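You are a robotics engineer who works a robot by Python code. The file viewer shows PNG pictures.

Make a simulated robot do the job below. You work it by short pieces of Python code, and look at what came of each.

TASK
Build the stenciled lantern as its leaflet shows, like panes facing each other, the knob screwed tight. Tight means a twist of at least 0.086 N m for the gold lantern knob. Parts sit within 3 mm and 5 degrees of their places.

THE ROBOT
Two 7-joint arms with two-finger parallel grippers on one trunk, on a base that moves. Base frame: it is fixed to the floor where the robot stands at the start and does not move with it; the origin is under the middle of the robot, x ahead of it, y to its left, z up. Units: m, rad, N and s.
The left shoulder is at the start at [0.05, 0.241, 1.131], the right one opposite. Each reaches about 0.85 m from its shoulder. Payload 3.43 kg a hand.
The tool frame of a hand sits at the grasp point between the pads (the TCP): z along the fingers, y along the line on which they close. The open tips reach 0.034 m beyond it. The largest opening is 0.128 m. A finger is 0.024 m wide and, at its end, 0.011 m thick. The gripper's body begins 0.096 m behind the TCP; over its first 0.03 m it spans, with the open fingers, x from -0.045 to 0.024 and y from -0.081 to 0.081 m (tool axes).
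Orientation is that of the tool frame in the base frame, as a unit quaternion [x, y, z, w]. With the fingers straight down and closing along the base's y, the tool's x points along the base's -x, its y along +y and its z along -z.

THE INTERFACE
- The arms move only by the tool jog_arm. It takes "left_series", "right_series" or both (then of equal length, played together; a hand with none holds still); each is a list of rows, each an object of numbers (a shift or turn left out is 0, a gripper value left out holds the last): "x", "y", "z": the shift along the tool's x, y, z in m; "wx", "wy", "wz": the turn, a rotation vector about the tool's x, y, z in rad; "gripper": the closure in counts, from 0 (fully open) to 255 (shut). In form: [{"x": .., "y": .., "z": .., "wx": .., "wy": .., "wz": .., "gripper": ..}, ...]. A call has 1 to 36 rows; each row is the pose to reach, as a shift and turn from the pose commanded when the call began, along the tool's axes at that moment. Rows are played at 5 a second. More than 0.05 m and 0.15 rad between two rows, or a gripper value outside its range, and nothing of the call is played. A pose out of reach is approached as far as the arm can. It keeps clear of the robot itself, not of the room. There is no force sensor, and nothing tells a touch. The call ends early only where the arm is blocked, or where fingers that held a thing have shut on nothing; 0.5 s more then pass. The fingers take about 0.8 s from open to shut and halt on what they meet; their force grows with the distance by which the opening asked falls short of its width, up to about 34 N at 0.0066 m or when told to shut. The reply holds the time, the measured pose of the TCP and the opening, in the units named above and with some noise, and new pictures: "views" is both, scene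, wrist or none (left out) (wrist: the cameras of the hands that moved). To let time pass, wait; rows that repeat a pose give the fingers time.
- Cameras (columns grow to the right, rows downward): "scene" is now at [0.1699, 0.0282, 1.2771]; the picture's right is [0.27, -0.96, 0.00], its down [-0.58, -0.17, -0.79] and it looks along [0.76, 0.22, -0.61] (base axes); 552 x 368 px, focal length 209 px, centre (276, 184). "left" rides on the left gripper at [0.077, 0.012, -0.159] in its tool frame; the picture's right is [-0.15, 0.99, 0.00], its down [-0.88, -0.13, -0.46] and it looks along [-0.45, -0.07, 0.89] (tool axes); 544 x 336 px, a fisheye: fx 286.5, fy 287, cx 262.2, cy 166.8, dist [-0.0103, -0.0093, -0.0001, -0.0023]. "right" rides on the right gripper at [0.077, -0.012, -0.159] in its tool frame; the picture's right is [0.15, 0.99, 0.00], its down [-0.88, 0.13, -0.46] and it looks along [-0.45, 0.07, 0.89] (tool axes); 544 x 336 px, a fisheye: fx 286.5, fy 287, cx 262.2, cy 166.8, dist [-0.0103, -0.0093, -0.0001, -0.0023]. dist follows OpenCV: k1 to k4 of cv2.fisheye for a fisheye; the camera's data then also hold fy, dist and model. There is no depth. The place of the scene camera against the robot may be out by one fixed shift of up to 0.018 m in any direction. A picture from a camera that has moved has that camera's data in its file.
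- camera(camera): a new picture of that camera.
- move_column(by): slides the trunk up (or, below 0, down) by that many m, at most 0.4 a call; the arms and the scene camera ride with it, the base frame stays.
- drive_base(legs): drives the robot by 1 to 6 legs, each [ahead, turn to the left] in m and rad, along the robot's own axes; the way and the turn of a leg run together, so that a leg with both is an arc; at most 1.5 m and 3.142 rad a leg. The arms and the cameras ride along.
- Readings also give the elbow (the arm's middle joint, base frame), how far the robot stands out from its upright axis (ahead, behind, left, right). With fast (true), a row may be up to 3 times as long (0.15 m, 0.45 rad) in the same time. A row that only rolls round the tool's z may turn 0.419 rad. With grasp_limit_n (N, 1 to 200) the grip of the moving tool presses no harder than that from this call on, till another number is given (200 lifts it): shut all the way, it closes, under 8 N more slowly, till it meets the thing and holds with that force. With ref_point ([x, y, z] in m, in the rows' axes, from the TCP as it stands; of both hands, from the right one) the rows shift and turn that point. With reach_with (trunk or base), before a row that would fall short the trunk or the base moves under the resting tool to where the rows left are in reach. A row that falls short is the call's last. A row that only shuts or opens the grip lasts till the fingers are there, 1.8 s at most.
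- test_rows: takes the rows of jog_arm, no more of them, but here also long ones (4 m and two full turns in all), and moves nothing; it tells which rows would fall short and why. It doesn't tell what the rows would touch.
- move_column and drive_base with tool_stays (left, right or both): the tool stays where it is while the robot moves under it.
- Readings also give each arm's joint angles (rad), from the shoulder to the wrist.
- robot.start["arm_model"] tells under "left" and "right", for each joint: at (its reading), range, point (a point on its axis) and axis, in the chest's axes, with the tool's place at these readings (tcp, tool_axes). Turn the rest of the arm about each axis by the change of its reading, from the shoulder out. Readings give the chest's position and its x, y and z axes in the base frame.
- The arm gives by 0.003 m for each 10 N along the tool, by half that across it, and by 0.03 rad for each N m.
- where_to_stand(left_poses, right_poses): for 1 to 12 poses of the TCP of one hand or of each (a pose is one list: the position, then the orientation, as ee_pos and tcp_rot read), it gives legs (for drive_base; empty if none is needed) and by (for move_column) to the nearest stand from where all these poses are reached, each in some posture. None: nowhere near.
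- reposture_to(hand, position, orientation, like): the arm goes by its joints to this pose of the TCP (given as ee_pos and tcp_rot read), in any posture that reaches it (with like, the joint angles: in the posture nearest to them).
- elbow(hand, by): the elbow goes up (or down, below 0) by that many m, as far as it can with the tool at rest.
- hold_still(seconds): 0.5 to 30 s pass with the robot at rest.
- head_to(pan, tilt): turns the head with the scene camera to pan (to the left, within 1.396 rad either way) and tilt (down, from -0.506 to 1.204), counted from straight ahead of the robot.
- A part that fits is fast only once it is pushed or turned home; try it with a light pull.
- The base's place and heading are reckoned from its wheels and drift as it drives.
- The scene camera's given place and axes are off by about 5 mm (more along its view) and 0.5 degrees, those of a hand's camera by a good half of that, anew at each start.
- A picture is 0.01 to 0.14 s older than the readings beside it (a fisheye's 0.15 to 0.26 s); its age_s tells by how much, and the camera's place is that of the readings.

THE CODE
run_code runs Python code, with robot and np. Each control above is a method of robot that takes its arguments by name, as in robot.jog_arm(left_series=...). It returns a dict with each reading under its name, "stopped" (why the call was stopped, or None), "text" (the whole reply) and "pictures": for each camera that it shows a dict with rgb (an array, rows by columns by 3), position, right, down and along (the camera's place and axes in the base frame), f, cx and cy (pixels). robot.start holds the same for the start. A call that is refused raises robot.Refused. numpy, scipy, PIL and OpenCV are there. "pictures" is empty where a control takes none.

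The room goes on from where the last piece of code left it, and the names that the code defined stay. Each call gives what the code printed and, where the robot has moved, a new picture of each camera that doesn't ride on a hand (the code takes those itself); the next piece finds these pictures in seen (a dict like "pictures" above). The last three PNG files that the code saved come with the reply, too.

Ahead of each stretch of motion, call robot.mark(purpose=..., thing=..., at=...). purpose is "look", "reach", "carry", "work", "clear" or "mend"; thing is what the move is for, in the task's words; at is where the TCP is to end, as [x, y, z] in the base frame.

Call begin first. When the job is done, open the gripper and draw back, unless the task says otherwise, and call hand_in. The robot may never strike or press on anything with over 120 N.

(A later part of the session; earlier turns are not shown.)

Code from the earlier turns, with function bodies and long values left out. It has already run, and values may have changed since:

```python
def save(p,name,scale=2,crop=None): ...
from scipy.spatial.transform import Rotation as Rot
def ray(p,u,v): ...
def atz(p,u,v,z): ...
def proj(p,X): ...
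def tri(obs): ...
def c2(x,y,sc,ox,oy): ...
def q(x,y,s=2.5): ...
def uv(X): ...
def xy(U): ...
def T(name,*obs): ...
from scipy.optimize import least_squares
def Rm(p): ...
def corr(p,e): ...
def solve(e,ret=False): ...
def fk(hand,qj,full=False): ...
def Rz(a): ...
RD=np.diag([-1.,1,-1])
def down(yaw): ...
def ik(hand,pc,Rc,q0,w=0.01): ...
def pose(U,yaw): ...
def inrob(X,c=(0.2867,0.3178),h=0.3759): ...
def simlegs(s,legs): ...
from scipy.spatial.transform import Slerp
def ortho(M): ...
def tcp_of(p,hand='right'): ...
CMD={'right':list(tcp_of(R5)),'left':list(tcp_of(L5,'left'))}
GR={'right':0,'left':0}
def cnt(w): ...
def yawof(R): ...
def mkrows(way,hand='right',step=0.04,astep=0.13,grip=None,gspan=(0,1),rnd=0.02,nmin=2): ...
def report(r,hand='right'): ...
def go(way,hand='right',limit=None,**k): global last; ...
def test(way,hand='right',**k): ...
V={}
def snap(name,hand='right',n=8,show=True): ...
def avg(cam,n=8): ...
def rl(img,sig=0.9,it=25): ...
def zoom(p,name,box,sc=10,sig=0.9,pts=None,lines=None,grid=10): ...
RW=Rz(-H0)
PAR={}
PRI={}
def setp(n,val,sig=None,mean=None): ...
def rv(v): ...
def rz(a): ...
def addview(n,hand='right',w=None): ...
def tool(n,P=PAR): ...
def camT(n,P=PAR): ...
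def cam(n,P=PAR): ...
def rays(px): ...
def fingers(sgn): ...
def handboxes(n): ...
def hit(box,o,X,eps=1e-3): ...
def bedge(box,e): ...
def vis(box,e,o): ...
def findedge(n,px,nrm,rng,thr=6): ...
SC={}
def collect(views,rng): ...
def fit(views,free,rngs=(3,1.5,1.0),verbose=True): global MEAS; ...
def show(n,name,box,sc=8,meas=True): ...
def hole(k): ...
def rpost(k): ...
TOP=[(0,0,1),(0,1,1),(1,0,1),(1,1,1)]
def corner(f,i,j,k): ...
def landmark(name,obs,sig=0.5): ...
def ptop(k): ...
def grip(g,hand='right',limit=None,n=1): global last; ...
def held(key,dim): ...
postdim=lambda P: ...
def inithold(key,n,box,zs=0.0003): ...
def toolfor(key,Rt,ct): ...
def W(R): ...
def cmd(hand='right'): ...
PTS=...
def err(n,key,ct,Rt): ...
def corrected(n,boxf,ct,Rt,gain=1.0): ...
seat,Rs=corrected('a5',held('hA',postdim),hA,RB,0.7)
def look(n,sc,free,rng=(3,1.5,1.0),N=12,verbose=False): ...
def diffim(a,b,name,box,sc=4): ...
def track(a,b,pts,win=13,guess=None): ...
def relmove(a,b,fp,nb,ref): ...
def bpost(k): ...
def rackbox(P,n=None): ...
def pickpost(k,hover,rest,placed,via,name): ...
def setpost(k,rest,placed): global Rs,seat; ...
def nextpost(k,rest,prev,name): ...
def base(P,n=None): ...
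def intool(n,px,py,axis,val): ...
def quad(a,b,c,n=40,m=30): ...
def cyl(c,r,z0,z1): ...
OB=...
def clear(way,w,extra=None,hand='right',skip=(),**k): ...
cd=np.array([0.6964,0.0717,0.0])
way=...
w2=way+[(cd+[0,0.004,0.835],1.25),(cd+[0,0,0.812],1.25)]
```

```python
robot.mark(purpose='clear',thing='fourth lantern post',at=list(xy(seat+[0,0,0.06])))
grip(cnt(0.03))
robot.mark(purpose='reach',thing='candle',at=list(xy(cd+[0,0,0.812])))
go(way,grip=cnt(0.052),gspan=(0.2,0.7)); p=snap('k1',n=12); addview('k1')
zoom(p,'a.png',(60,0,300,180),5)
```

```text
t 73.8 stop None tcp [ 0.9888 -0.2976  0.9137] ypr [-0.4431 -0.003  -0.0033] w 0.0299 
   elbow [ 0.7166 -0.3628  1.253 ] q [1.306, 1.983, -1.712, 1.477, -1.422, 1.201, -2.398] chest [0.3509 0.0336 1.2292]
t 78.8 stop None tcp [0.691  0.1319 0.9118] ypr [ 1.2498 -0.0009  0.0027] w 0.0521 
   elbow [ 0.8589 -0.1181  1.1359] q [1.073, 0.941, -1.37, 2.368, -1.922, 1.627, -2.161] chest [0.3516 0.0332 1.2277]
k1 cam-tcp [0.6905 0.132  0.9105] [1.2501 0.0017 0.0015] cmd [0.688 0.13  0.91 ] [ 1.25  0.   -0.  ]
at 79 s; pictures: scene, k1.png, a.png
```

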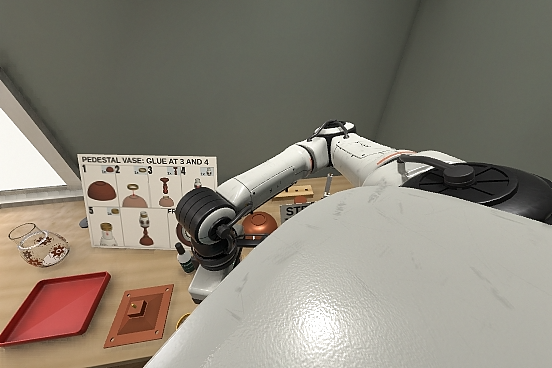

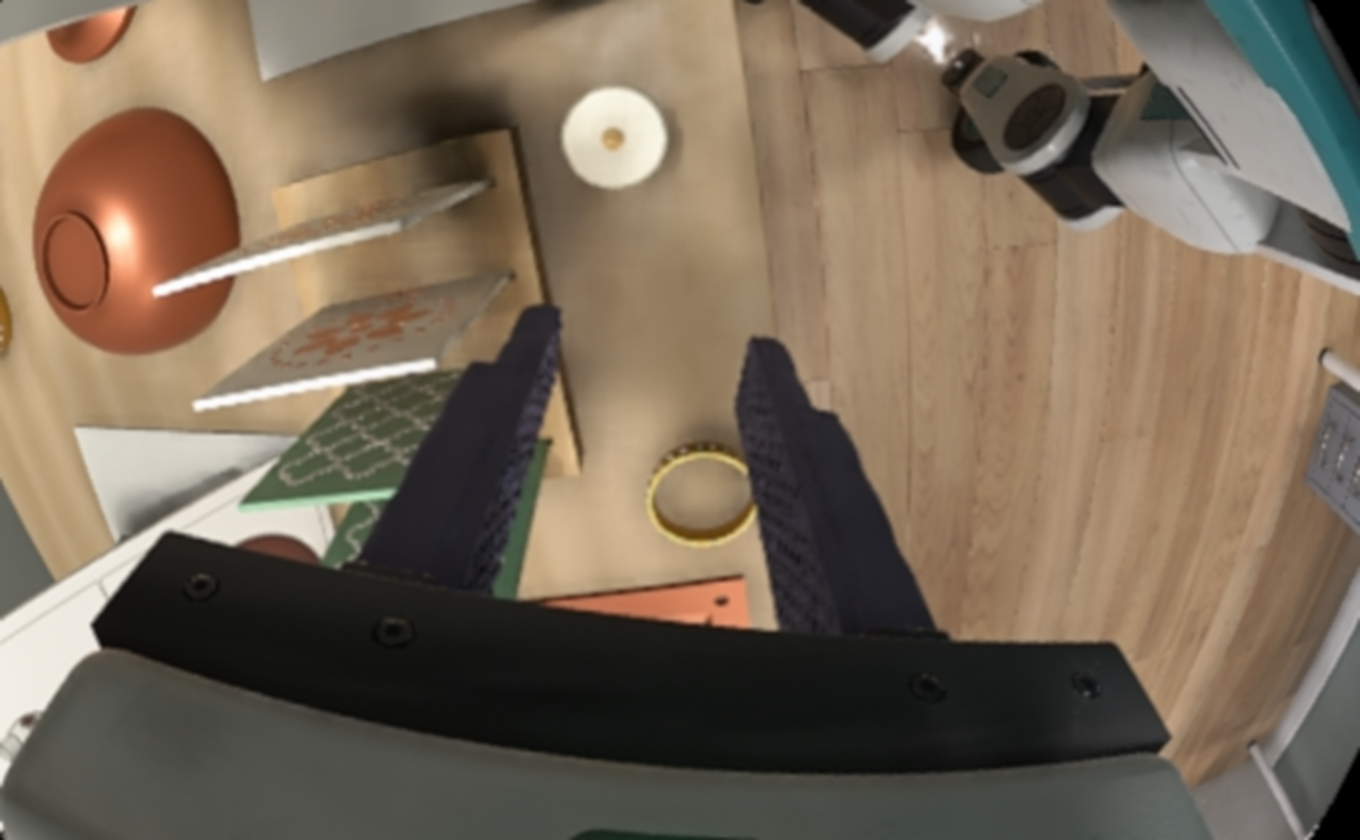

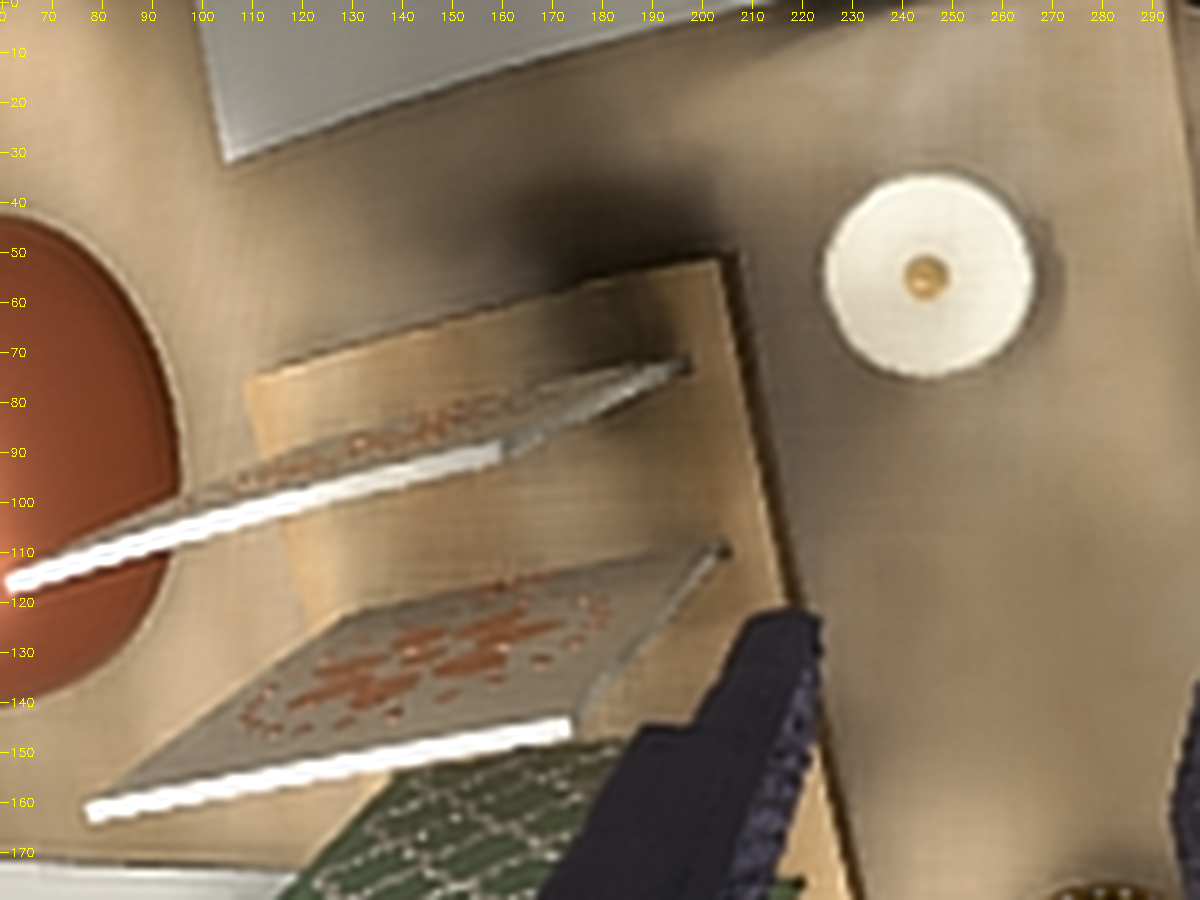

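```python
for nm,px in {'foot':(104.7,32.4),'w2':(60.6,116.6),'w1':(76.6,162.3),'bowl':q(76,260),'vfoot':q(76,427),'g2':q(241,507)}.items(): PTS.append(('k1',(lambda P,n,k='L'+nm:P[k]),np.array(px),0.5))
SC['k1']=[]; fit(['k1'],['v_k1'],(0,))
print('wick',tri([(cam('r5'),168.5,4.3),(cam('r4'),208.3,40.4),(cam('k1'),244.8,55)]))
def circle(n,c,r,z,arc=(0,6.283),rng=3,N=60,fixr=False):
    c=np.array(c[:2],float)
    for it in range(3):
        a=np.linspace(*arc,N,endpoint=False); D=np.c_[np.cos(a),np.sin(a),0*a]; X=np.r_[c,z]+r*D; cm=cam(n); px=proj(cm,X)
        tg=proj(cm,X+1e-4*np.c_[-D[:,1],D[:,0],0*a])-px; tg/=np.linalg.norm(tg,axis=1)[:,None]; nr=np.c_[-tg[:,1],tg[:,0]]
        ok=(px[:,1]>3)&(px[:,0]>3)
        for b in handboxes(n):
            for o_ in (-.0015,0,.0015): ok&=~hit(b,cm['position'],X+o_*D,0.002)
        m,k=findedge(n,px[ok],nr[ok],rng if it==0 else min(rng,1.2)); Y=np.array([atz(cm,*p_,z) for p_ in m[k]])[:,:2]
        s=least_squares(lambda x:np.linalg.norm(Y-x[:2],axis=1)-(r if fixr else x[2]),[*c,r],loss='cauchy',f_scale=0.0003); c=s.x[:2]; r=r if fixr else s.x[2]
    return c,round(r,4),len(Y),round(float(np.median(np.abs(s.fun))),5)
for z in (0.795,0.80,0.805): print(z,circle('k1',atz(cam('k1'),245.4,54.8,z),0.019,z),circle('r4',atz(cam('r4'),209.5,39.8,z),0.019,z,arc=(3.14,6.28)),circle('r5',[0.6964,0.0717],0.019,z,arc=(-2,0.6)))
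for n in ('d3','d4','b4'): print('ring',circle(n,PAR['base'],0.0225,0.787,rng=1.5),circle(n,PAR['base'],0.0195,0.784,rng=1.5))
r=robot.elbow(hand='right',by=0.13); last=r; report(r)
```

```text
point res [[1.2, -0.7], [0.2, 0.2], [0.1, -0.5], [-0.4, 0.5], [-0.3, 0.1], [-1.0, 0.6]]
  v_k1 [-0.     -0.0002  0.0006  0.0004 -0.0002 -0.0013] +- [0.0004 0.0003 0.0004 0.0014 0.0013 0.0012]
wick (array([0.6953, 0.0733, 0.8146]), [0.0002, 0.0007, 0.0008])
0.795 (array([0.6956, 0.0747]), np.float64(0.0193), 60, 0.00017) (array([0.696 , 0.0699]), np.float64(0.0178), 60, 0.00015) (array([0.6941, 0.0707]), np.float64(0.0217), 30, 0.00017)
0.8 (array([0.6952, 0.0743]), np.float64(0.0189), 60, 0.00016) (array([0.6957, 0.0708]), np.float64(0.0176), 60, 0.00013) (array([0.692 , 0.0722]), np.float64(0.0225), 31, 0.00014)
0.805 (array([0.6949, 0.074 ]), np.float64(0.0186), 60, 0.00016) (array([0.6954, 0.0717]), np.float64(0.0174), 60, 0.00014) (array([0.6909, 0.0738]), np.float64(0.0224), 31, 0.00013)
ring (array([ 0.9621, -0.2314]), np.float64(0.0225), 60, 0.00027) (array([ 0.9632, -0.2304]), np.float64(0.0195), 60, 8e-05)
ring (array([ 0.9631, -0.2307]), np.float64(0.0215), 59, 0.00016) (array([ 0.9632, -0.2305]), np.float64(0.0194), 60, 8e-05)
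ring (array([ 0.9633, -0.23  ]), np.float64(0.0216), 60, 7e-05) (array([ 0.9633, -0.2303]), np.float64(0.0196), 60, 7e-05)
t 80.3 stop None tcp [0.6909 0.1322 0.912 ] ypr [ 1.247  -0.0009  0.0027] w 0.0521 
   elbow [ 0.8722 -0.0761  1.267 ] q [1.796, 0.845, -2.159, 2.368, -1.775, 1.171, -2.028] chest [0.3513 0.0338 1.2313]
at 80 s; pictures: scene
```

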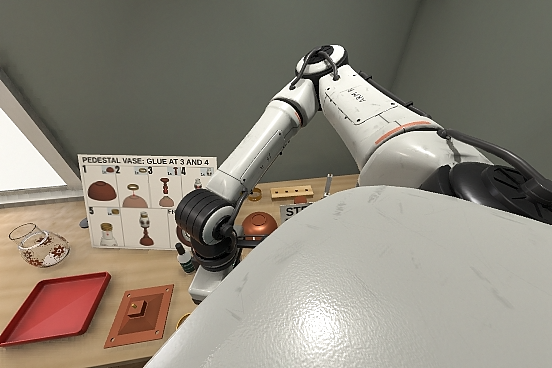

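```python
cd=np.array([0.695,0.074,0.0])
go([([0.6925,0.082,0.848],1.25)],step=0.03); p=snap('k2',n=12,show=False); addview('k2')
print(circle('k2',cd,0.0183,0.805,arc=(0,3.1)),tool('k2')[1]); zoom(p,'a.png',(20,0,380,260),3.5,grid=20)
```

```text
t 81.5 stop None tcp [0.6909 0.0802 0.8487] ypr [ 1.247  -0.0009  0.0027] w 0.0521 
   elbow [ 0.8728 -0.125   1.2124] q [1.545, 1.007, -2.192, 2.41, -2.089, 1.166, -2.033] chest [0.3516 0.0336 1.2278]
k2 cam-tcp [0.6904 0.0795 0.8491] [1.2504 0.0018 0.0017] cmd [0.6925 0.082  0.848 ] [ 1.25  0.   -0.  ]
(array([0.7089, 0.0603]), np.float64(0.0393), 12, 0.00016) [0.6907 0.0798 0.8489]
at 82 s; pictures: scene, a.png
```

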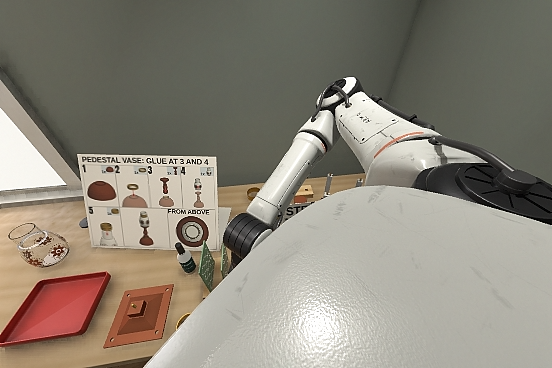

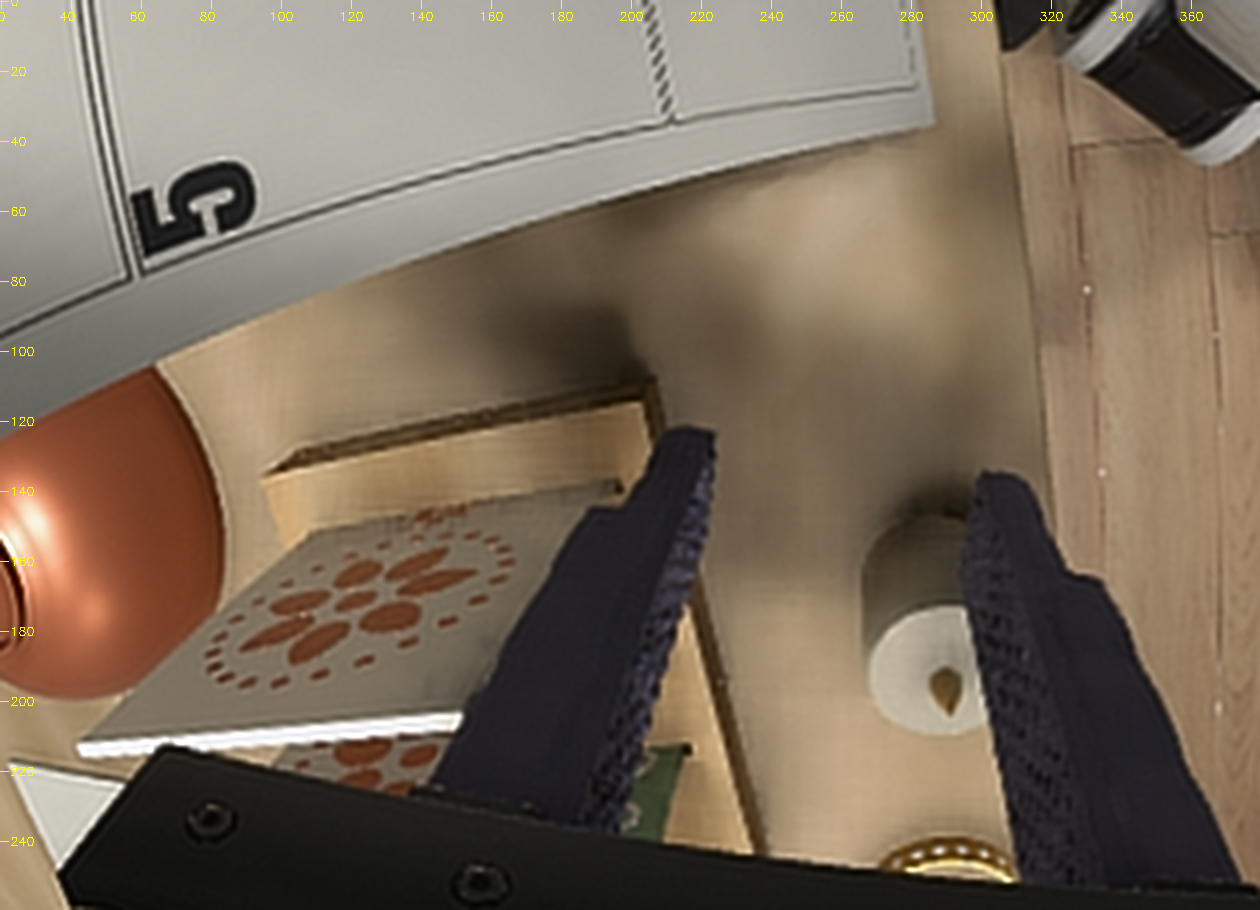

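```python
c=cam('k2')
print('candle now',atz(c,287.5,191,0.805),'expected px',proj(c,[[0.695,0.074,0.805]]))
print('w2 far',proj(c,[PAR['Lw2'],[0.7486,0.0778,0.891],[0.6565,0.0116,0.762],PAR['Lvfoot']]))
save(V['k2'],'a.png',2.5)
p=avg('right',2); save(p,'b.png',2.5); print(last['text'])
```

```text
candle now [0.6763 0.1294 0.805 ] expected px [[252.9194 131.5219]]
w2 far [[ 41.3827 219.3171]
 [148.877  213.6568]
 [287.55    37.4529]
 [ 21.717  219.1936]]
t: 81.5
left_ee_pos: [0.2057, 0.6388, 1.1274]
left_tcp_rot: [-0.549, 0.836, 0.0, 0.001]
left_grip_width: 0.1278
left_joint angles: [-0.518, 2.243, 0.665, 1.89, 2.128, -1.428, 0.665]
left_elbow: [-0.0501, 0.4814, 1.3951]
right_ee_pos: [0.6303, 0.2941, 0.8487]
right_tcp_rot: [-0.706, 0.708, 0.001, 0.001]
right_grip_width: 0.0521
right_joint angles: [1.545, 1.007, -2.192, 2.41, -2.089, 1.166, -2.033]
right_elbow: [0.8676, 0.1568, 1.2124]
right joints allow a turn about the tool's z of: [5.236, -1.047]
trunk travel left (down, up): [-0.4, 0.001]
robot x, y, heading: [0.3201, 0.1444, 1.166]
stands out: [0.457, 0.28, 0.551, 0.562]
chest position: [0.323, 0.1428, 1.2278]
chest axes: [[0.3959, 0.9183, 0.0], [-0.9183, 0.3959, 0.0], [0.0, 0.0, 1.0]]
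head pan, tilt: [-1.0, 0.7]
at 82 s; pictures: a.png, b.png
```

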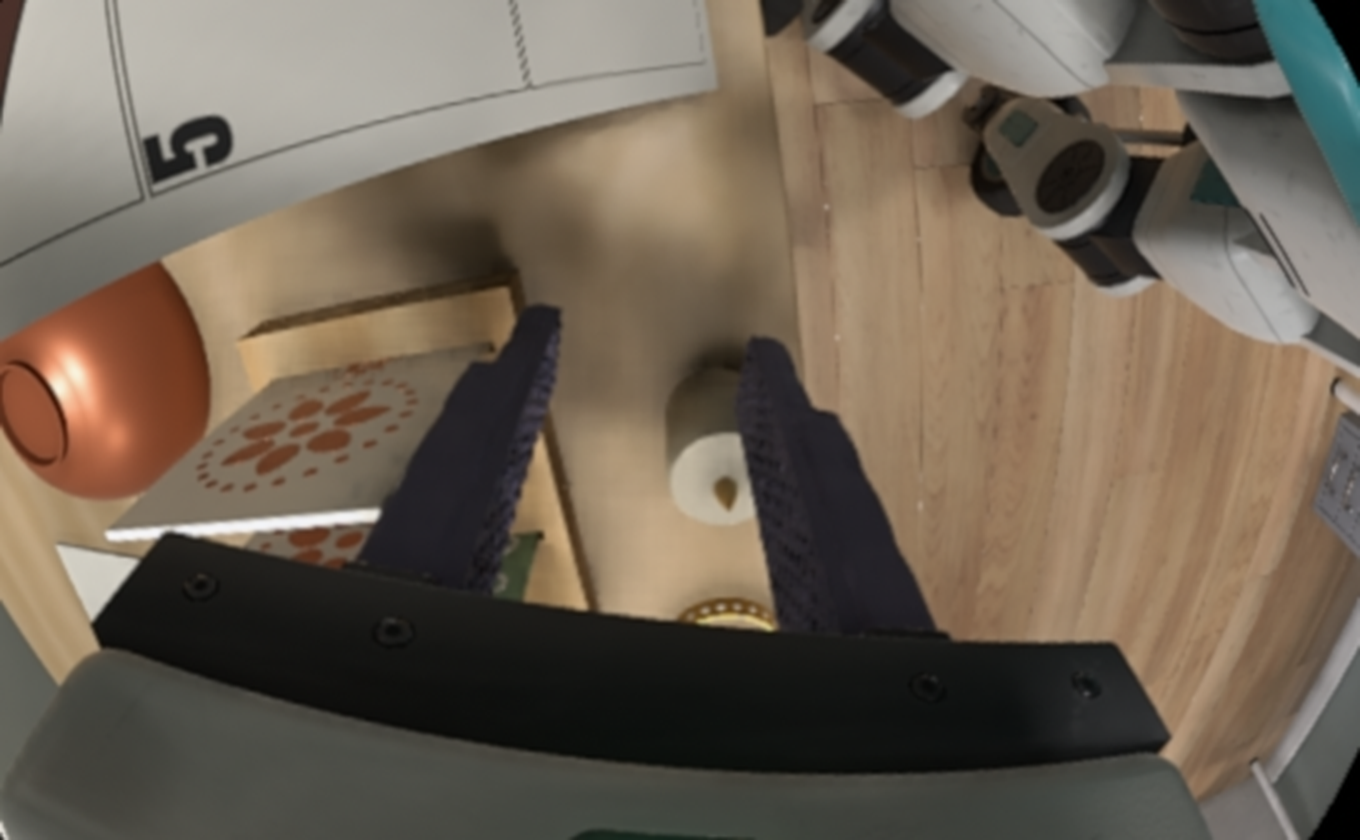

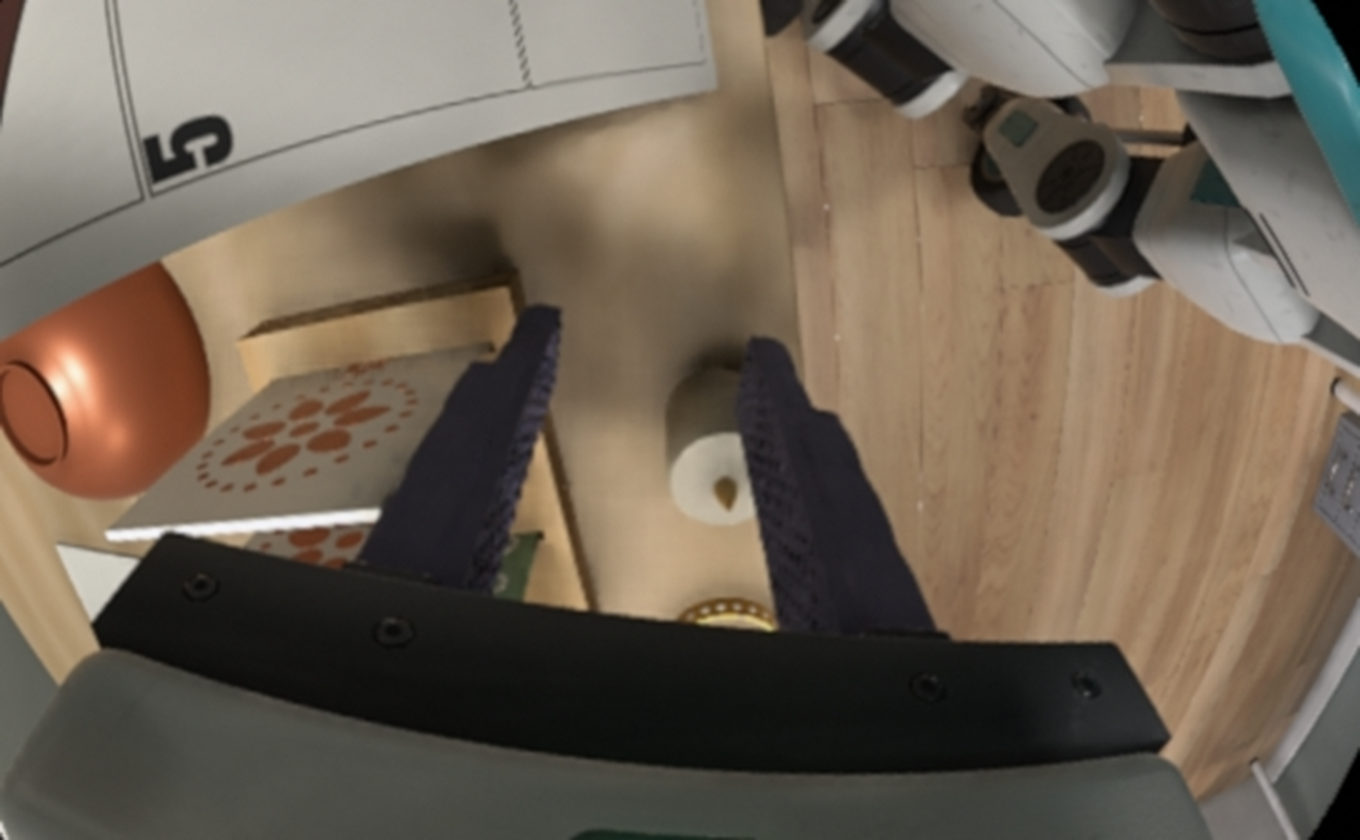

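```python
setp('Lw2n',[0.7486,0.0778,0.891]); setp('LBL',[0.6565,0.0116,0.762])
for nm,px in {'w2':(41.8,213.7),'w2n':(151.5,206),'vfoot':(22.3,217.5),'BL':(286.5,35.5)}.items(): PTS.append(('k2',(lambda P,n,k='L'+nm:P[k]),np.array(px),1.0))
SC['k2']=[]; fit(['k2'],['v_k2'],(0,))
cc=circle('k2',atz(cam('k2'),287.5,191,0.805),0.0183,0.805); print(cc)
cd=np.r_[cc[0],0]
robot.mark(purpose='reach',thing='candle',at=list(xy(cd+[0,0,0.815])))
go([(cd+[0,-0.001,0.846],1.25)],step=0.03); p=snap('k3',n=12,show=False); addview('k3')
print(circle('k3',cd,0.0183,0.805),tool('k3')[1]); zoom(p,'a.png',(20,0,380,260),3.5,grid=20)
```

```text
point res [[0.3, 1.6], [-1.7, 2.6], [-0.3, -0.1], [1.4, -0.2]]
  v_k2 [ 0.0006  0.0018  0.0019 -0.0005 -0.0003  0.0007] +- [0.0004 0.0004 0.0005 0.0015 0.0014 0.0014]
(array([0.6754, 0.1335]), np.float64(0.018), 37, 8e-05)
t 82.6 stop None tcp [0.6756 0.1323 0.8492] ypr [1.247  0.0009 0.0018] w 0.0521 
   elbow [ 0.8701 -0.0622  1.2043] q [1.518, 0.801, -2.1, 2.297, -1.997, 1.183, -1.957] chest [0.3515 0.0335 1.2278]
k3 cam-tcp [0.6757 0.1326 0.8487] [1.2481 0.0011 0.001 ] cmd [0.6754 0.1325 0.846 ] [ 1.25  0.   -0.  ]
(array([0.6747, 0.1332]), np.float64(0.0184), 20, 0.00036) [0.6757 0.1324 0.8489]
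at 83 s; pictures: scene, a.png
```

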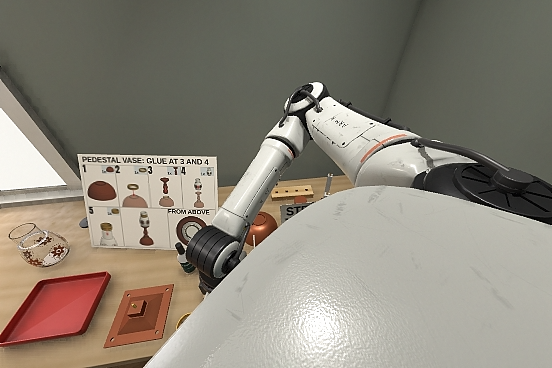

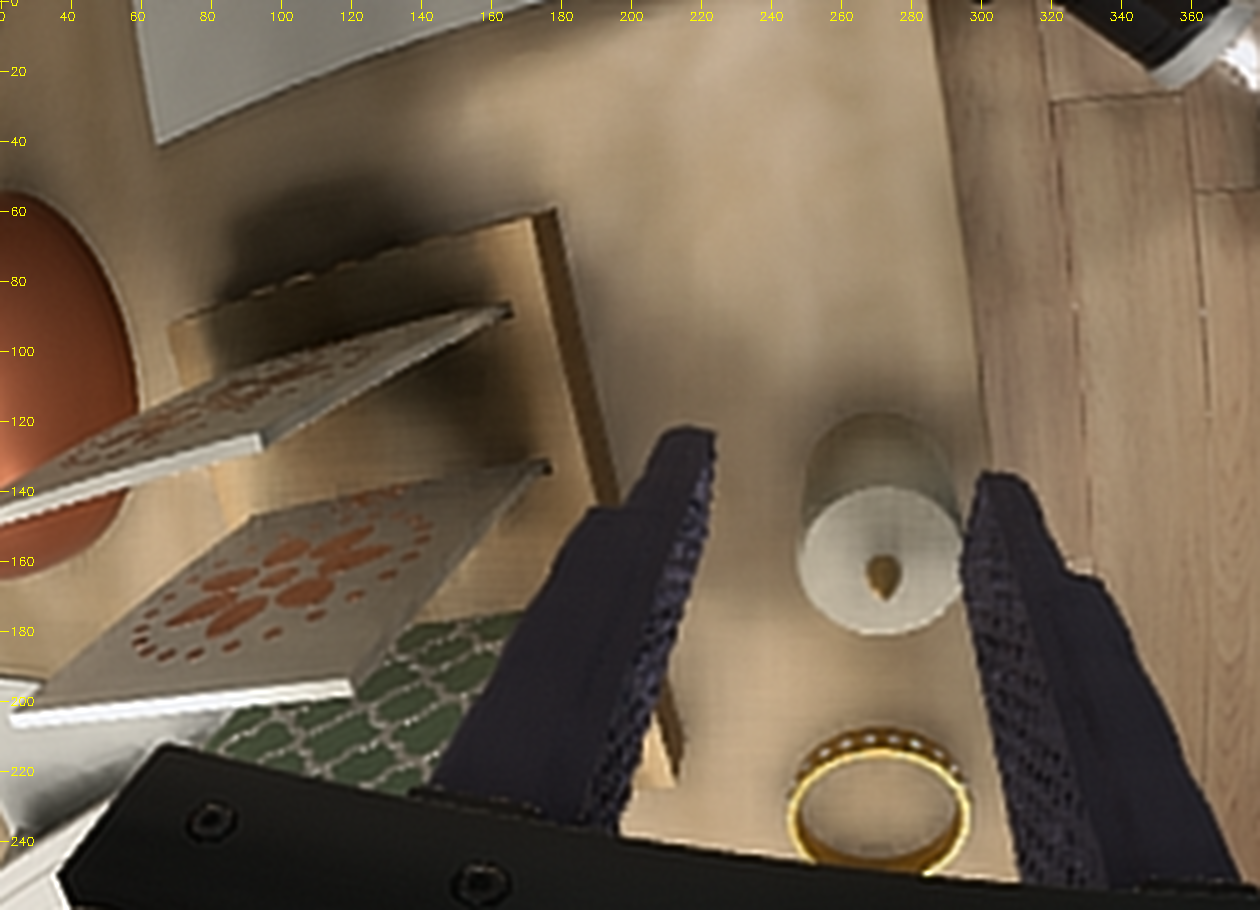

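```python
print(circle('k3',atz(cam('k3'),271,160,0.805),0.0183,0.805))
r=robot.hold_still(seconds=0.5); last=r; report(r)
p=snap('k4',n=12,show=False); addview('k4')
print(circle('k4',atz(cam('k4'),271,160,0.805),0.0183,0.805)); diffim('k3','k4','a.png',(150,60,380,260),5)
```

```text
(array([0.6699, 0.1526]), np.float64(0.0182), 51, 8e-05)
t 83.1 stop None tcp [0.6758 0.1322 0.8494] ypr [ 1.2498 -0.0009  0.0027] w 0.0521 
   elbow [ 0.8715 -0.0615  1.2069] q [1.518, 0.803, -2.1, 2.299, -1.998, 1.183, -1.958] chest [0.3516 0.0336 1.2278]
k4 cam-tcp [0.6758 0.1325 0.8488] [1.2486 0.0016 0.0031] cmd [0.6754 0.1325 0.846 ] [ 1.25  0.   -0.  ]
(array([0.6708, 0.1518]), np.float64(0.0181), 51, 0.00015)
at 83 s; pictures: scene, a.png
```

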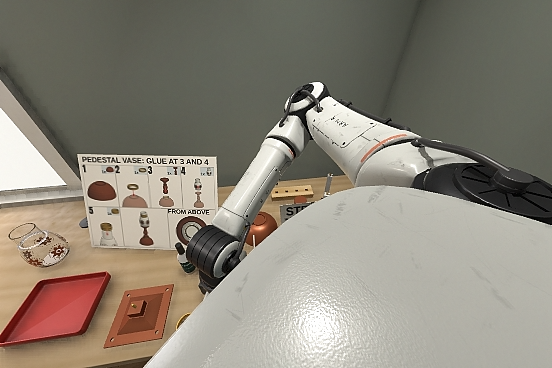

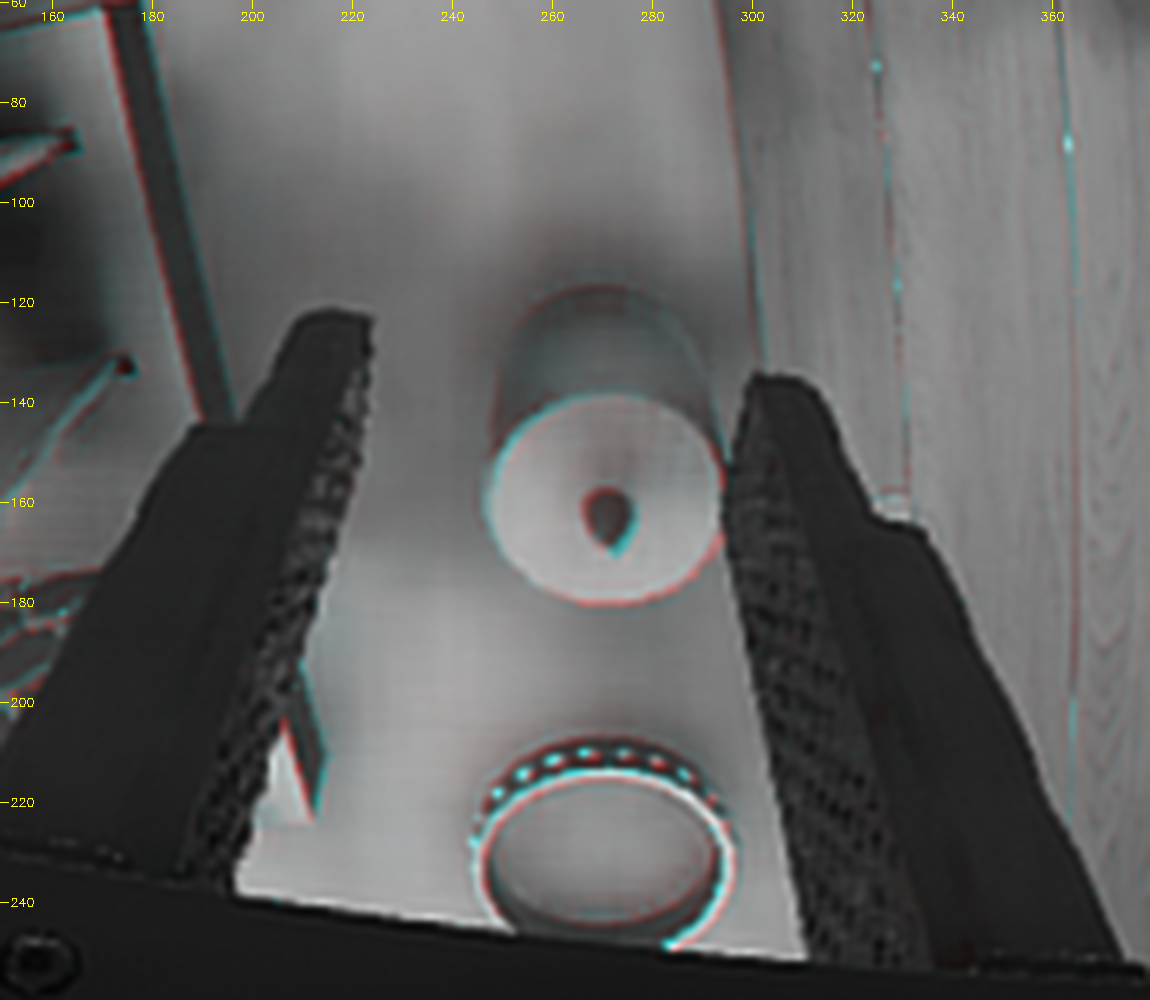

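```python
cd=np.array([0.6708,0.1518,0])
robot.mark(purpose='reach',thing='candle',at=list(xy(cd+[0,0,0.816])))
go([(cd+[0,0,0.842],1.25),(cd+[0,0,0.8135],1.25)],step=0.022,rnd=0.006)
grip(255,limit=20); p=snap('k5',n=12,show=False); addview('k5')
print(circle('k5',cd,0.0183,0.805),tool('k5')[1]); zoom(p,'a.png',(20,0,380,260),3.5,grid=20)
bc=np.r_[PAR['base'][:2],0]; yB=PAR['base'][2]
way=[(cd+[0,0,0.90],1.25),([0.69,0.155,0.99],1.2),([0.80,0.12,1.06],0.7),([0.92,0.0,1.06],0.1),(bc+[0,0.02,1.02],yB),(bc+[0,0,0.98],yB),(bc+[0,0,0.865],yB)]
clear(way,0.037,extra=([-.019,-.019,0],[.019,.019,.057])); test(way)
```

```text
t 84.2 stop None tcp [0.6713 0.1522 0.8142] ypr [ 1.2498 -0.0009  0.0027] w 0.0521 
   elbow [ 0.8654 -0.0334  1.1821] q [1.431, 0.709, -2.103, 2.175, -2.049, 1.138, -1.946] chest [0.3516 0.0336 1.2278]
t 85.3 stop None tcp [0.6715 0.1521 0.814 ] ypr [ 1.247  -0.0009  0.0027] w 0.0367 
   elbow [ 0.8653 -0.034   1.1851] q [1.431, 0.709, -2.103, 2.175, -2.049, 1.138, -1.944] chest [0.3516 0.0336 1.2278]
k5 cam-tcp [0.6714 0.1514 0.8127] [1.249  0.0012 0.0015] cmd [0.6708 0.1518 0.8135] [ 1.25  0.   -0.  ]
(array([0.6712, 0.1514]), np.float64(0.0184), 41, 0.00013) [0.6715 0.1517 0.8134]
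clearance {'w2': (0.044, [0.671, 0.152, 0.82]), 'w1': (0.031, [0.671, 0.152, 0.82]), 'g2': (0.026, [0.671, 0.152, 0.82]), 'g1': (0.042, [0.671, 0.152, 0.82]), 'leaf': (0.039, [0.963, -0.23, 0.872]), 'posts': (0.03, [0.963, -0.23, 0.865])}
24 every row is in reach
at 85 s; pictures: scene, a.png
```

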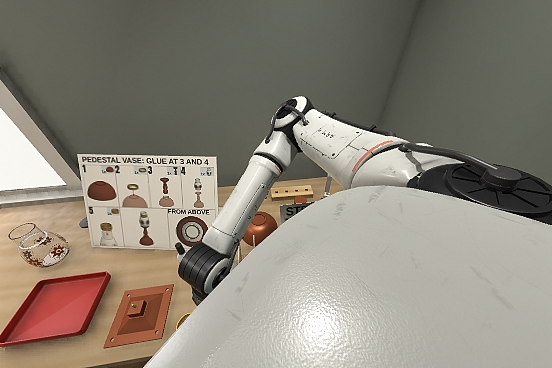

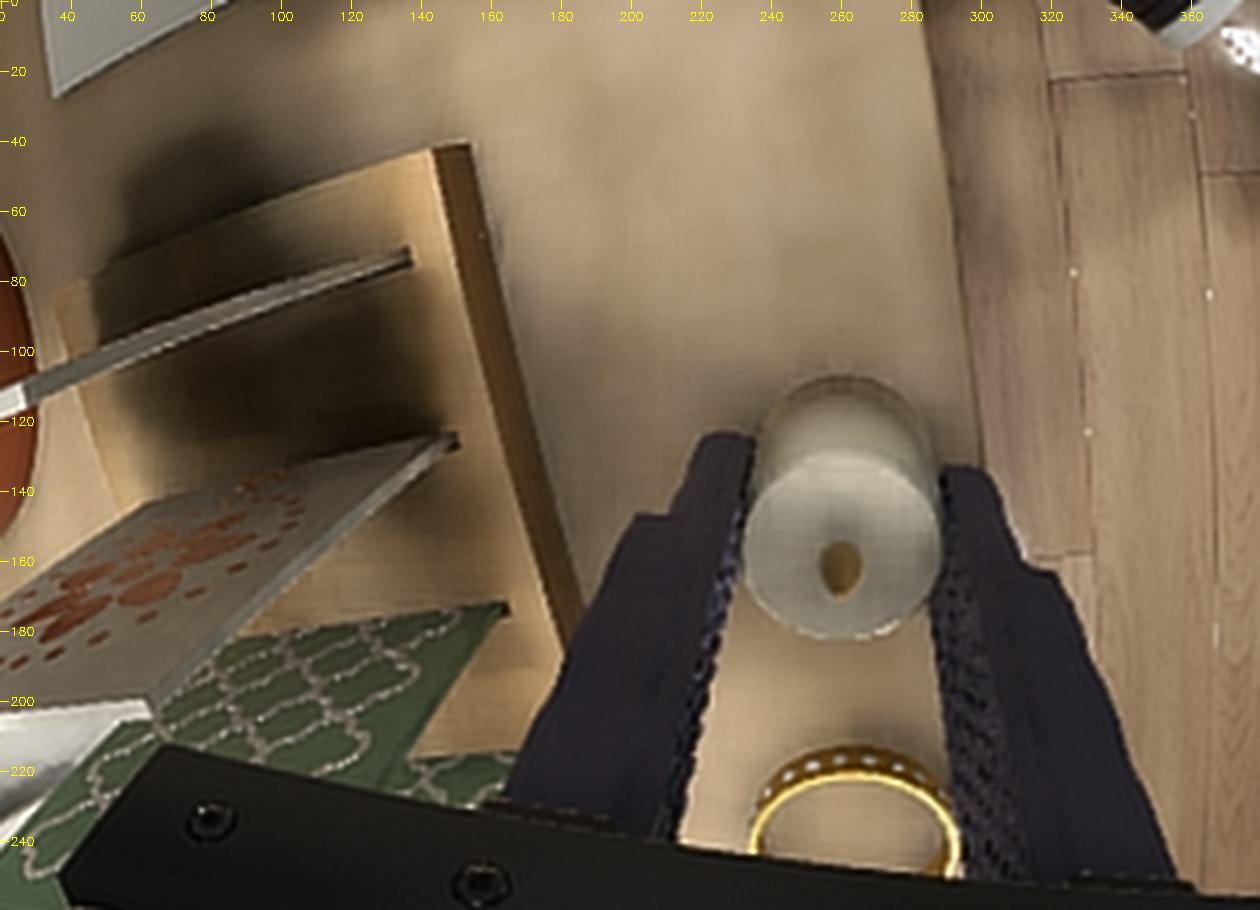

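```python
def mkrows(way,hand='right',step=0.04,astep=0.13,grip=None,gspan=(0,1),rnd=0.02,nmin=2,ease=True):
    p0,R0_=CMD[hand]
    Ps=[p0]+[xy(w[0]) for w in way]; Rs=[R0_]+[down(w[1]) if np.isscalar(w[1]) else w[1] for w in way]
    s=[0]
    for i in range(1,len(Ps)):
        st=way[i-1][2] if len(way[i-1])>2 else step
        s.append(s[-1]+max(np.linalg.norm(Ps[i]-Ps[i-1])/min(st,step),Rot.from_matrix(Rs[i]@Rs[i-1].T).magnitude()/astep,1e-3))
    s=np.array(s); Ps=np.array(Ps); sl=Slerp(s,Rot.from_matrix(Rs))
    n=max(nmin,int(np.ceil(s[-1]+1.2)))
    w=np.ones(n)
    if n>=4: w[0]=w[-1]=0.5; w[1]=w[-2]=0.9
    elif n==3: w[0]=0.7;w[-1]=0.5
    if ease: w=np.r_[w,0.06]
    ts=np.cumsum(w)/w.sum()*s[-1]; rows=[];poses=[]; n=len(w)
    for k,t in enumerate(ts):
        t=min(t,s[-1]); h=min(rnd/step,t,s[-1]-t); tt=np.linspace(t-h,t+h,9)
        p=np.array([np.interp(tt,s,Ps[:,j]).mean() for j in range(3)]); R=sl(t).as_matrix()
        d=R0_.T@(p-p0); rv_=Rot.from_matrix(R0_.T@R).as_rotvec()
        row=dict(zip(['x','y','z','wx','wy','wz'],map(float,np.r_[d,rv_])))
        if grip is not None:
            f=np.clip(((k+1)/n-gspan[0])/(gspan[1]-gspan[0]),0,1)
            if f>0: row['gripper']=float(GR[hand]+(grip-GR[hand])*f)
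        rows.append(row); poses.append((p,R))
    return rows,poses
print('foot rim',np.linalg.norm(atz(cam('k5'),262,106.8,0.760)[:2]-[0.6712,0.1514]))
R_,t_=tool('k5'); hK=R_.T@(np.array([0.6712,0.1514,0.760])-t_); print(hK)
robot.mark(purpose='carry',thing='candle',at=list(xy(bc+[0,0,0.835])))
go(way[:5]+[(bc+[0,0,0.99],yB)])
LAN=[('base',base,'sil'),('rack',rackbox,TOP)]+[(j,bpost(j),'sil') for j in 'ABCD']
def candlebox(P,n): R,t=tool(n,P); return R,t,np.array([-.019,-.019,0.0]),np.array([.019,.019,0.054])
look('k6',LAN+[('cand',candlebox,None)],['bD'],rng=(4,2,1)); print(PAR['v_k6'],PAR['bD']); R_,t_=tool('k6'); print((t_+R_@hK-bc)*1000)
show('k6','a.png',(120,0,420,260),4)
```

```text
foot rim 0.021079277609912142
[0.0005 0.0001 0.0534]
t 90.0 stop None tcp [ 0.964  -0.2321  0.9893] ypr [-0.4411 -0.0019 -0.0007] w 0.0367 
   elbow [ 0.6945 -0.3711  1.2023] q [1.796, 2.051, -1.693, 1.752, -1.662, 1.663, -2.155] chest [0.3512 0.0323 1.2286]
k6 cam-tcp [ 0.9615 -0.2302  0.99  ] [-0.4379 -0.0019  0.0006] cmd [ 0.9632 -0.2304  0.99  ] [-0.4395  0.     -0.    ]
[-0.0003  0.0002  0.0002  0.0024 -0.0017 -0.0002] [-0.0002 -0.0002 -0.     -0.      0.0084]
[ -0.9699  -0.187  936.5246]
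at 90 s; pictures: scene, a.png
```

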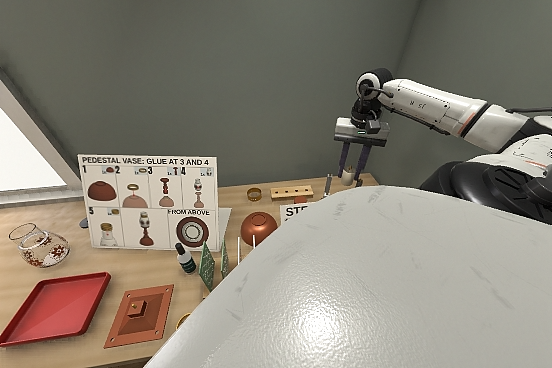

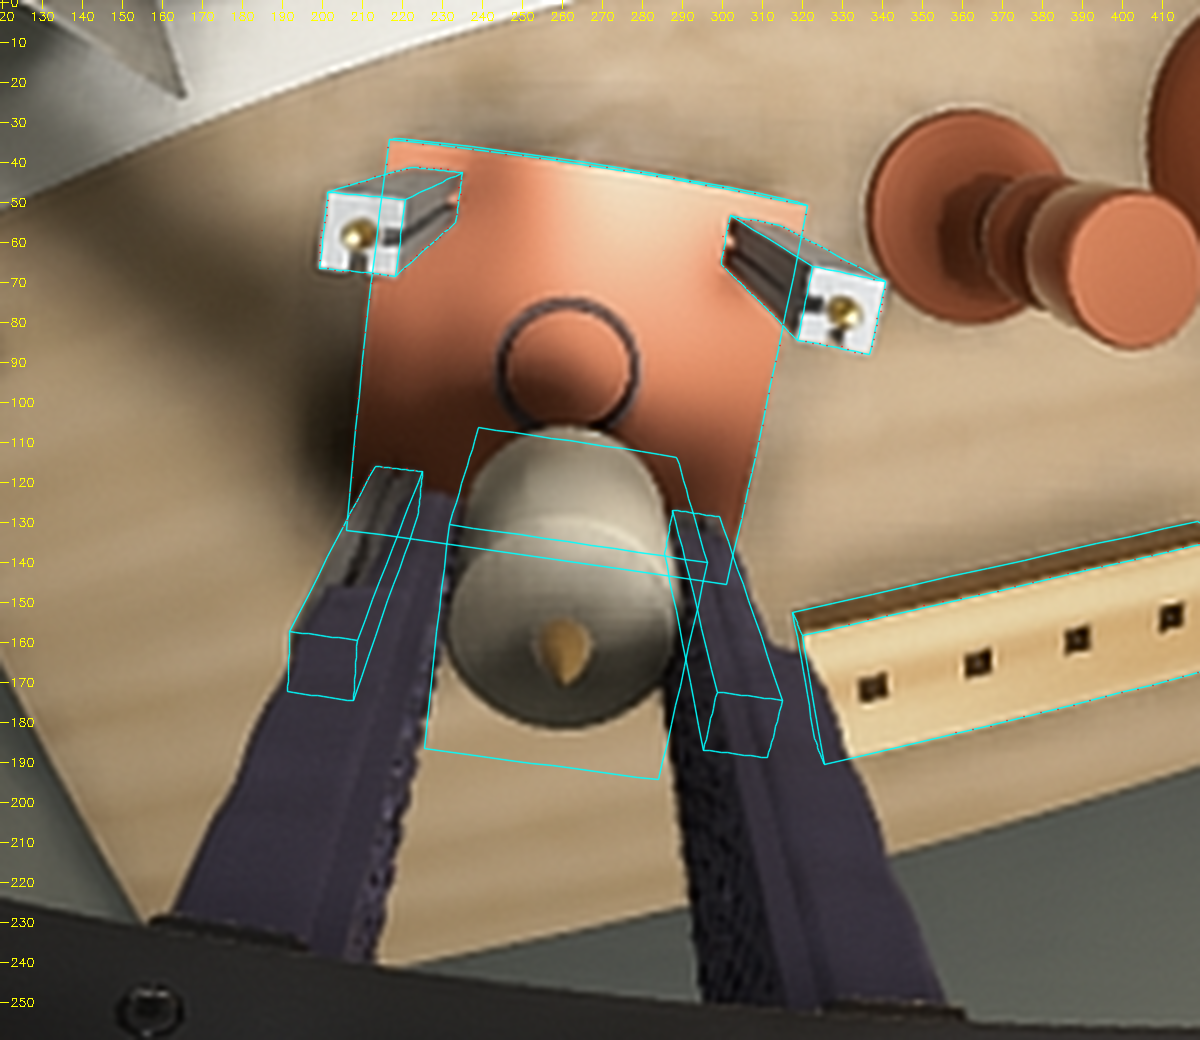

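```python
def arcpts(n,c,r,z,a0,a1,rng=3.5,N=30):
    R,t=tool(n);cm=cam(n); a=np.linspace(a0,a1,N); X=np.c_[c[0]+r*np.cos(a),c[1]+r*np.sin(a),z+0*a]@R.T+t; px=proj(cm,X)
    tg=np.gradient(px,axis=0); tg/=np.linalg.norm(tg,axis=1)[:,None]; m,k=findedge(n,px,np.c_[-tg[:,1],tg[:,0]],rng); return m[k]
bot=arcpts('k6',[0.0028,0],0.0185,0.0534,-1.1,1.1,2); top=arcpts('k6',[0.0005,0],0.0184,0.0084,2.0,4.3,2); topn=arcpts('k5',[0.0005,0],0.0184,0.0084,-1.1,1.1,2)
def cfit(px,z):
    Y=np.array([intool('k6',*p_,2,z) for p_ in px])[:,:2]; s=least_squares(lambda x:np.linalg.norm(Y-x[:2],axis=1)-x[2],[0,0,.018],loss='cauchy',f_scale=.0002); return s.x*1000,np.median(np.abs(s.fun))*1000
for z in (0.0524,0.0534,0.0554): print('bottom',z,cfit(bot,z))
for z in (0.0034,0.006,0.0084): print('top',z,cfit(np.r_[top,topn],z))
for z in (0.805,0.81): print(z,circle('k4',atz(cam('k4'),270,159,z),0.0183,z),circle('k5',atz(cam('k5'),260,155,z),0.0183,z))
zoom(V['k6'],'a.png',(220,95,305,190),12,pts=np.r_[bot,top,topn])
print('table z from foot corner', tri([(cam('k5'),34.8,27.3),(cam('k3'),64.5,41),(cam('k1'),104.7,32.4),(cam('a1'),365.3,17.7),(cam('r5'),100.9,34.3)]))
```

```text
bottom 0.0524 (array([ 3.2389, -0.1362, 18.8568]), np.float64(0.0664525400046051))
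bottom 0.0534 (array([ 2.8825, -0.0894, 18.9477]), np.float64(0.06670578926671646))
bottom 0.0554 (array([ 2.1695,  0.0041, 19.1295]), np.float64(0.06720929000966595))
top 0.0034 (array([ 3.1157, -0.1455, 17.5885]), np.float64(0.11495552951351976))
top 0.006 (array([ 1.9021,  0.0138, 17.8757]), np.float64(0.11637919413890266))
top 0.0084 (array([ 0.7819,  0.1608, 18.1408]), np.float64(0.11769370579741215))
0.805 (array([0.6708, 0.1518]), np.float64(0.0181), 51, 0.00014) (array([0.6718, 0.1503]), np.float64(0.0186), 42, 0.00022)
0.81 (array([0.6705, 0.1494]), np.float64(0.0177), 50, 0.00013) (array([0.6712, 0.148 ]), np.float64(0.0181), 39, 0.00021)
table z from foot corner (array([0.8501, 0.0099, 0.7617]), [0.0003, 0.0009, 0.0008, 0.0, 0.0003])
at 90 s; pictures: a.png
```

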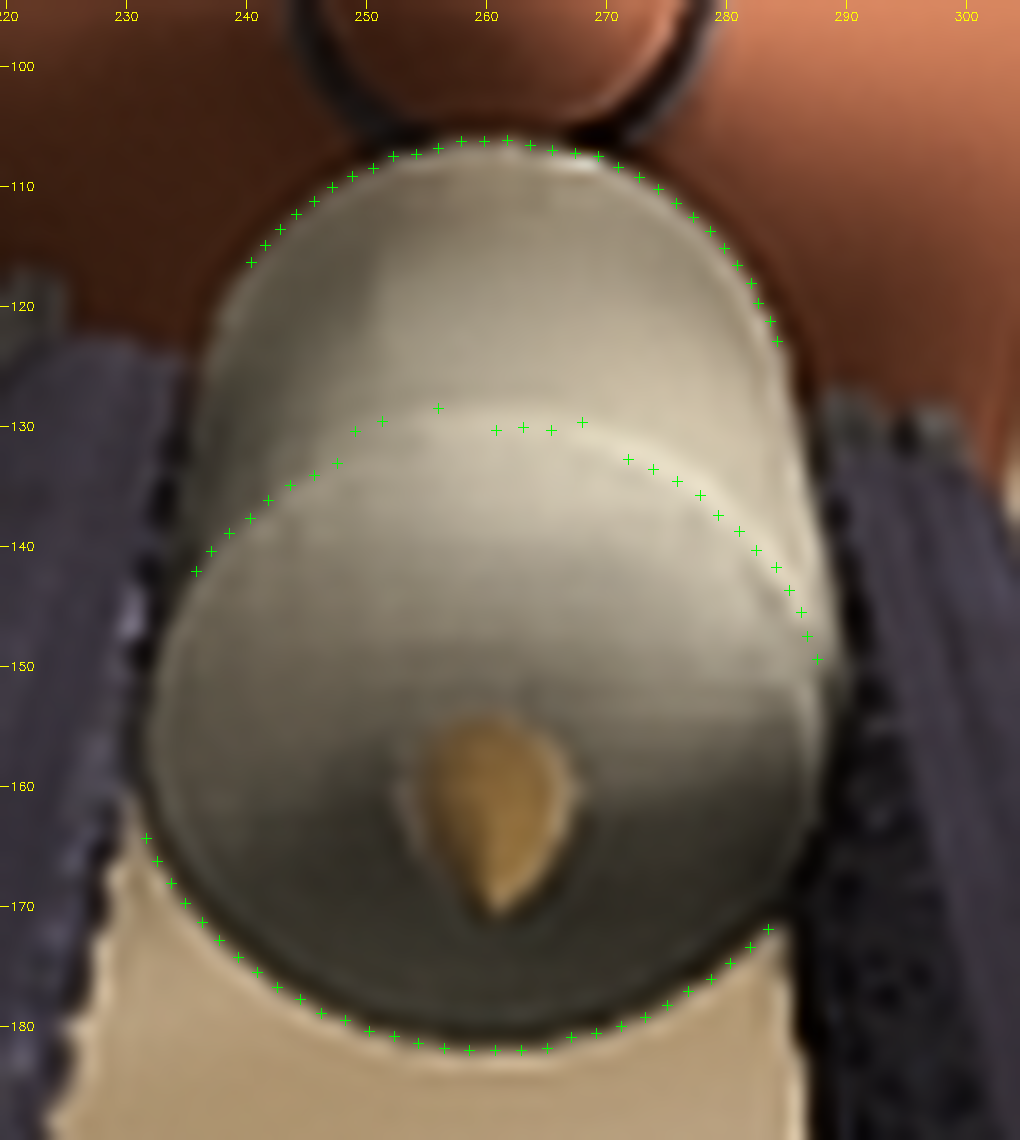

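```python
hK=np.array([0.003,-0.0001,0.0534]); zb=PAR['bdim'][0]
Rk=rz(yB)@RD; tK=bc+[0,0,zb]-Rk@hK; print(tK)
go([(tK+[0,0,0.055],yB)],step=0.035,ease=False)
el=uv(last['right_elbow'])
if el[2]>1.15:
    go([(tK+[0,0,0.016],yB)],step=0.025)
    look('k7',LAN+[('cand',candlebox,None)],[],rng=(4,2,1)); print(PAR['v_k7']); R_,t_=tool('k7'); eK=t_+R_@hK-bc-[0,0,zb]; print(eK*1000)
    show('k7','a.png',(80,0,460,260),3.5)
```

```text
[ 0.966  -0.2316  0.8348]
t 91.5 stop None tcp [ 0.965  -0.2326  0.8873] ypr [-0.4411 -0.0019 -0.0007] w 0.0367 
   elbow [ 0.7068 -0.3633  1.1984] q [1.791, 2.011, -2.016, 1.677, -1.695, 1.335, -2.157] chest [0.3512 0.0322 1.2289]
t 92.6 stop None tcp [ 0.9654 -0.2325  0.8493] ypr [-0.4391 -0.0019 -0.0007] w 0.0367 
   elbow [ 0.7141 -0.3586  1.1953] q [1.805, 1.976, -2.154, 1.63, -1.693, 1.208, -2.157] chest [0.3512 0.0322 1.2289]
k7 cam-tcp [ 0.9632 -0.2307  0.85  ] [-0.4398 -0.0015  0.0013] cmd [ 0.966  -0.2316  0.8508] [-0.4395  0.     -0.    ]
[ 0.0012  0.0005 -0.0011 -0.0001 -0.0032  0.0027]
[-0.2283  0.5618 13.7779]
at 93 s; pictures: scene, a.png
```

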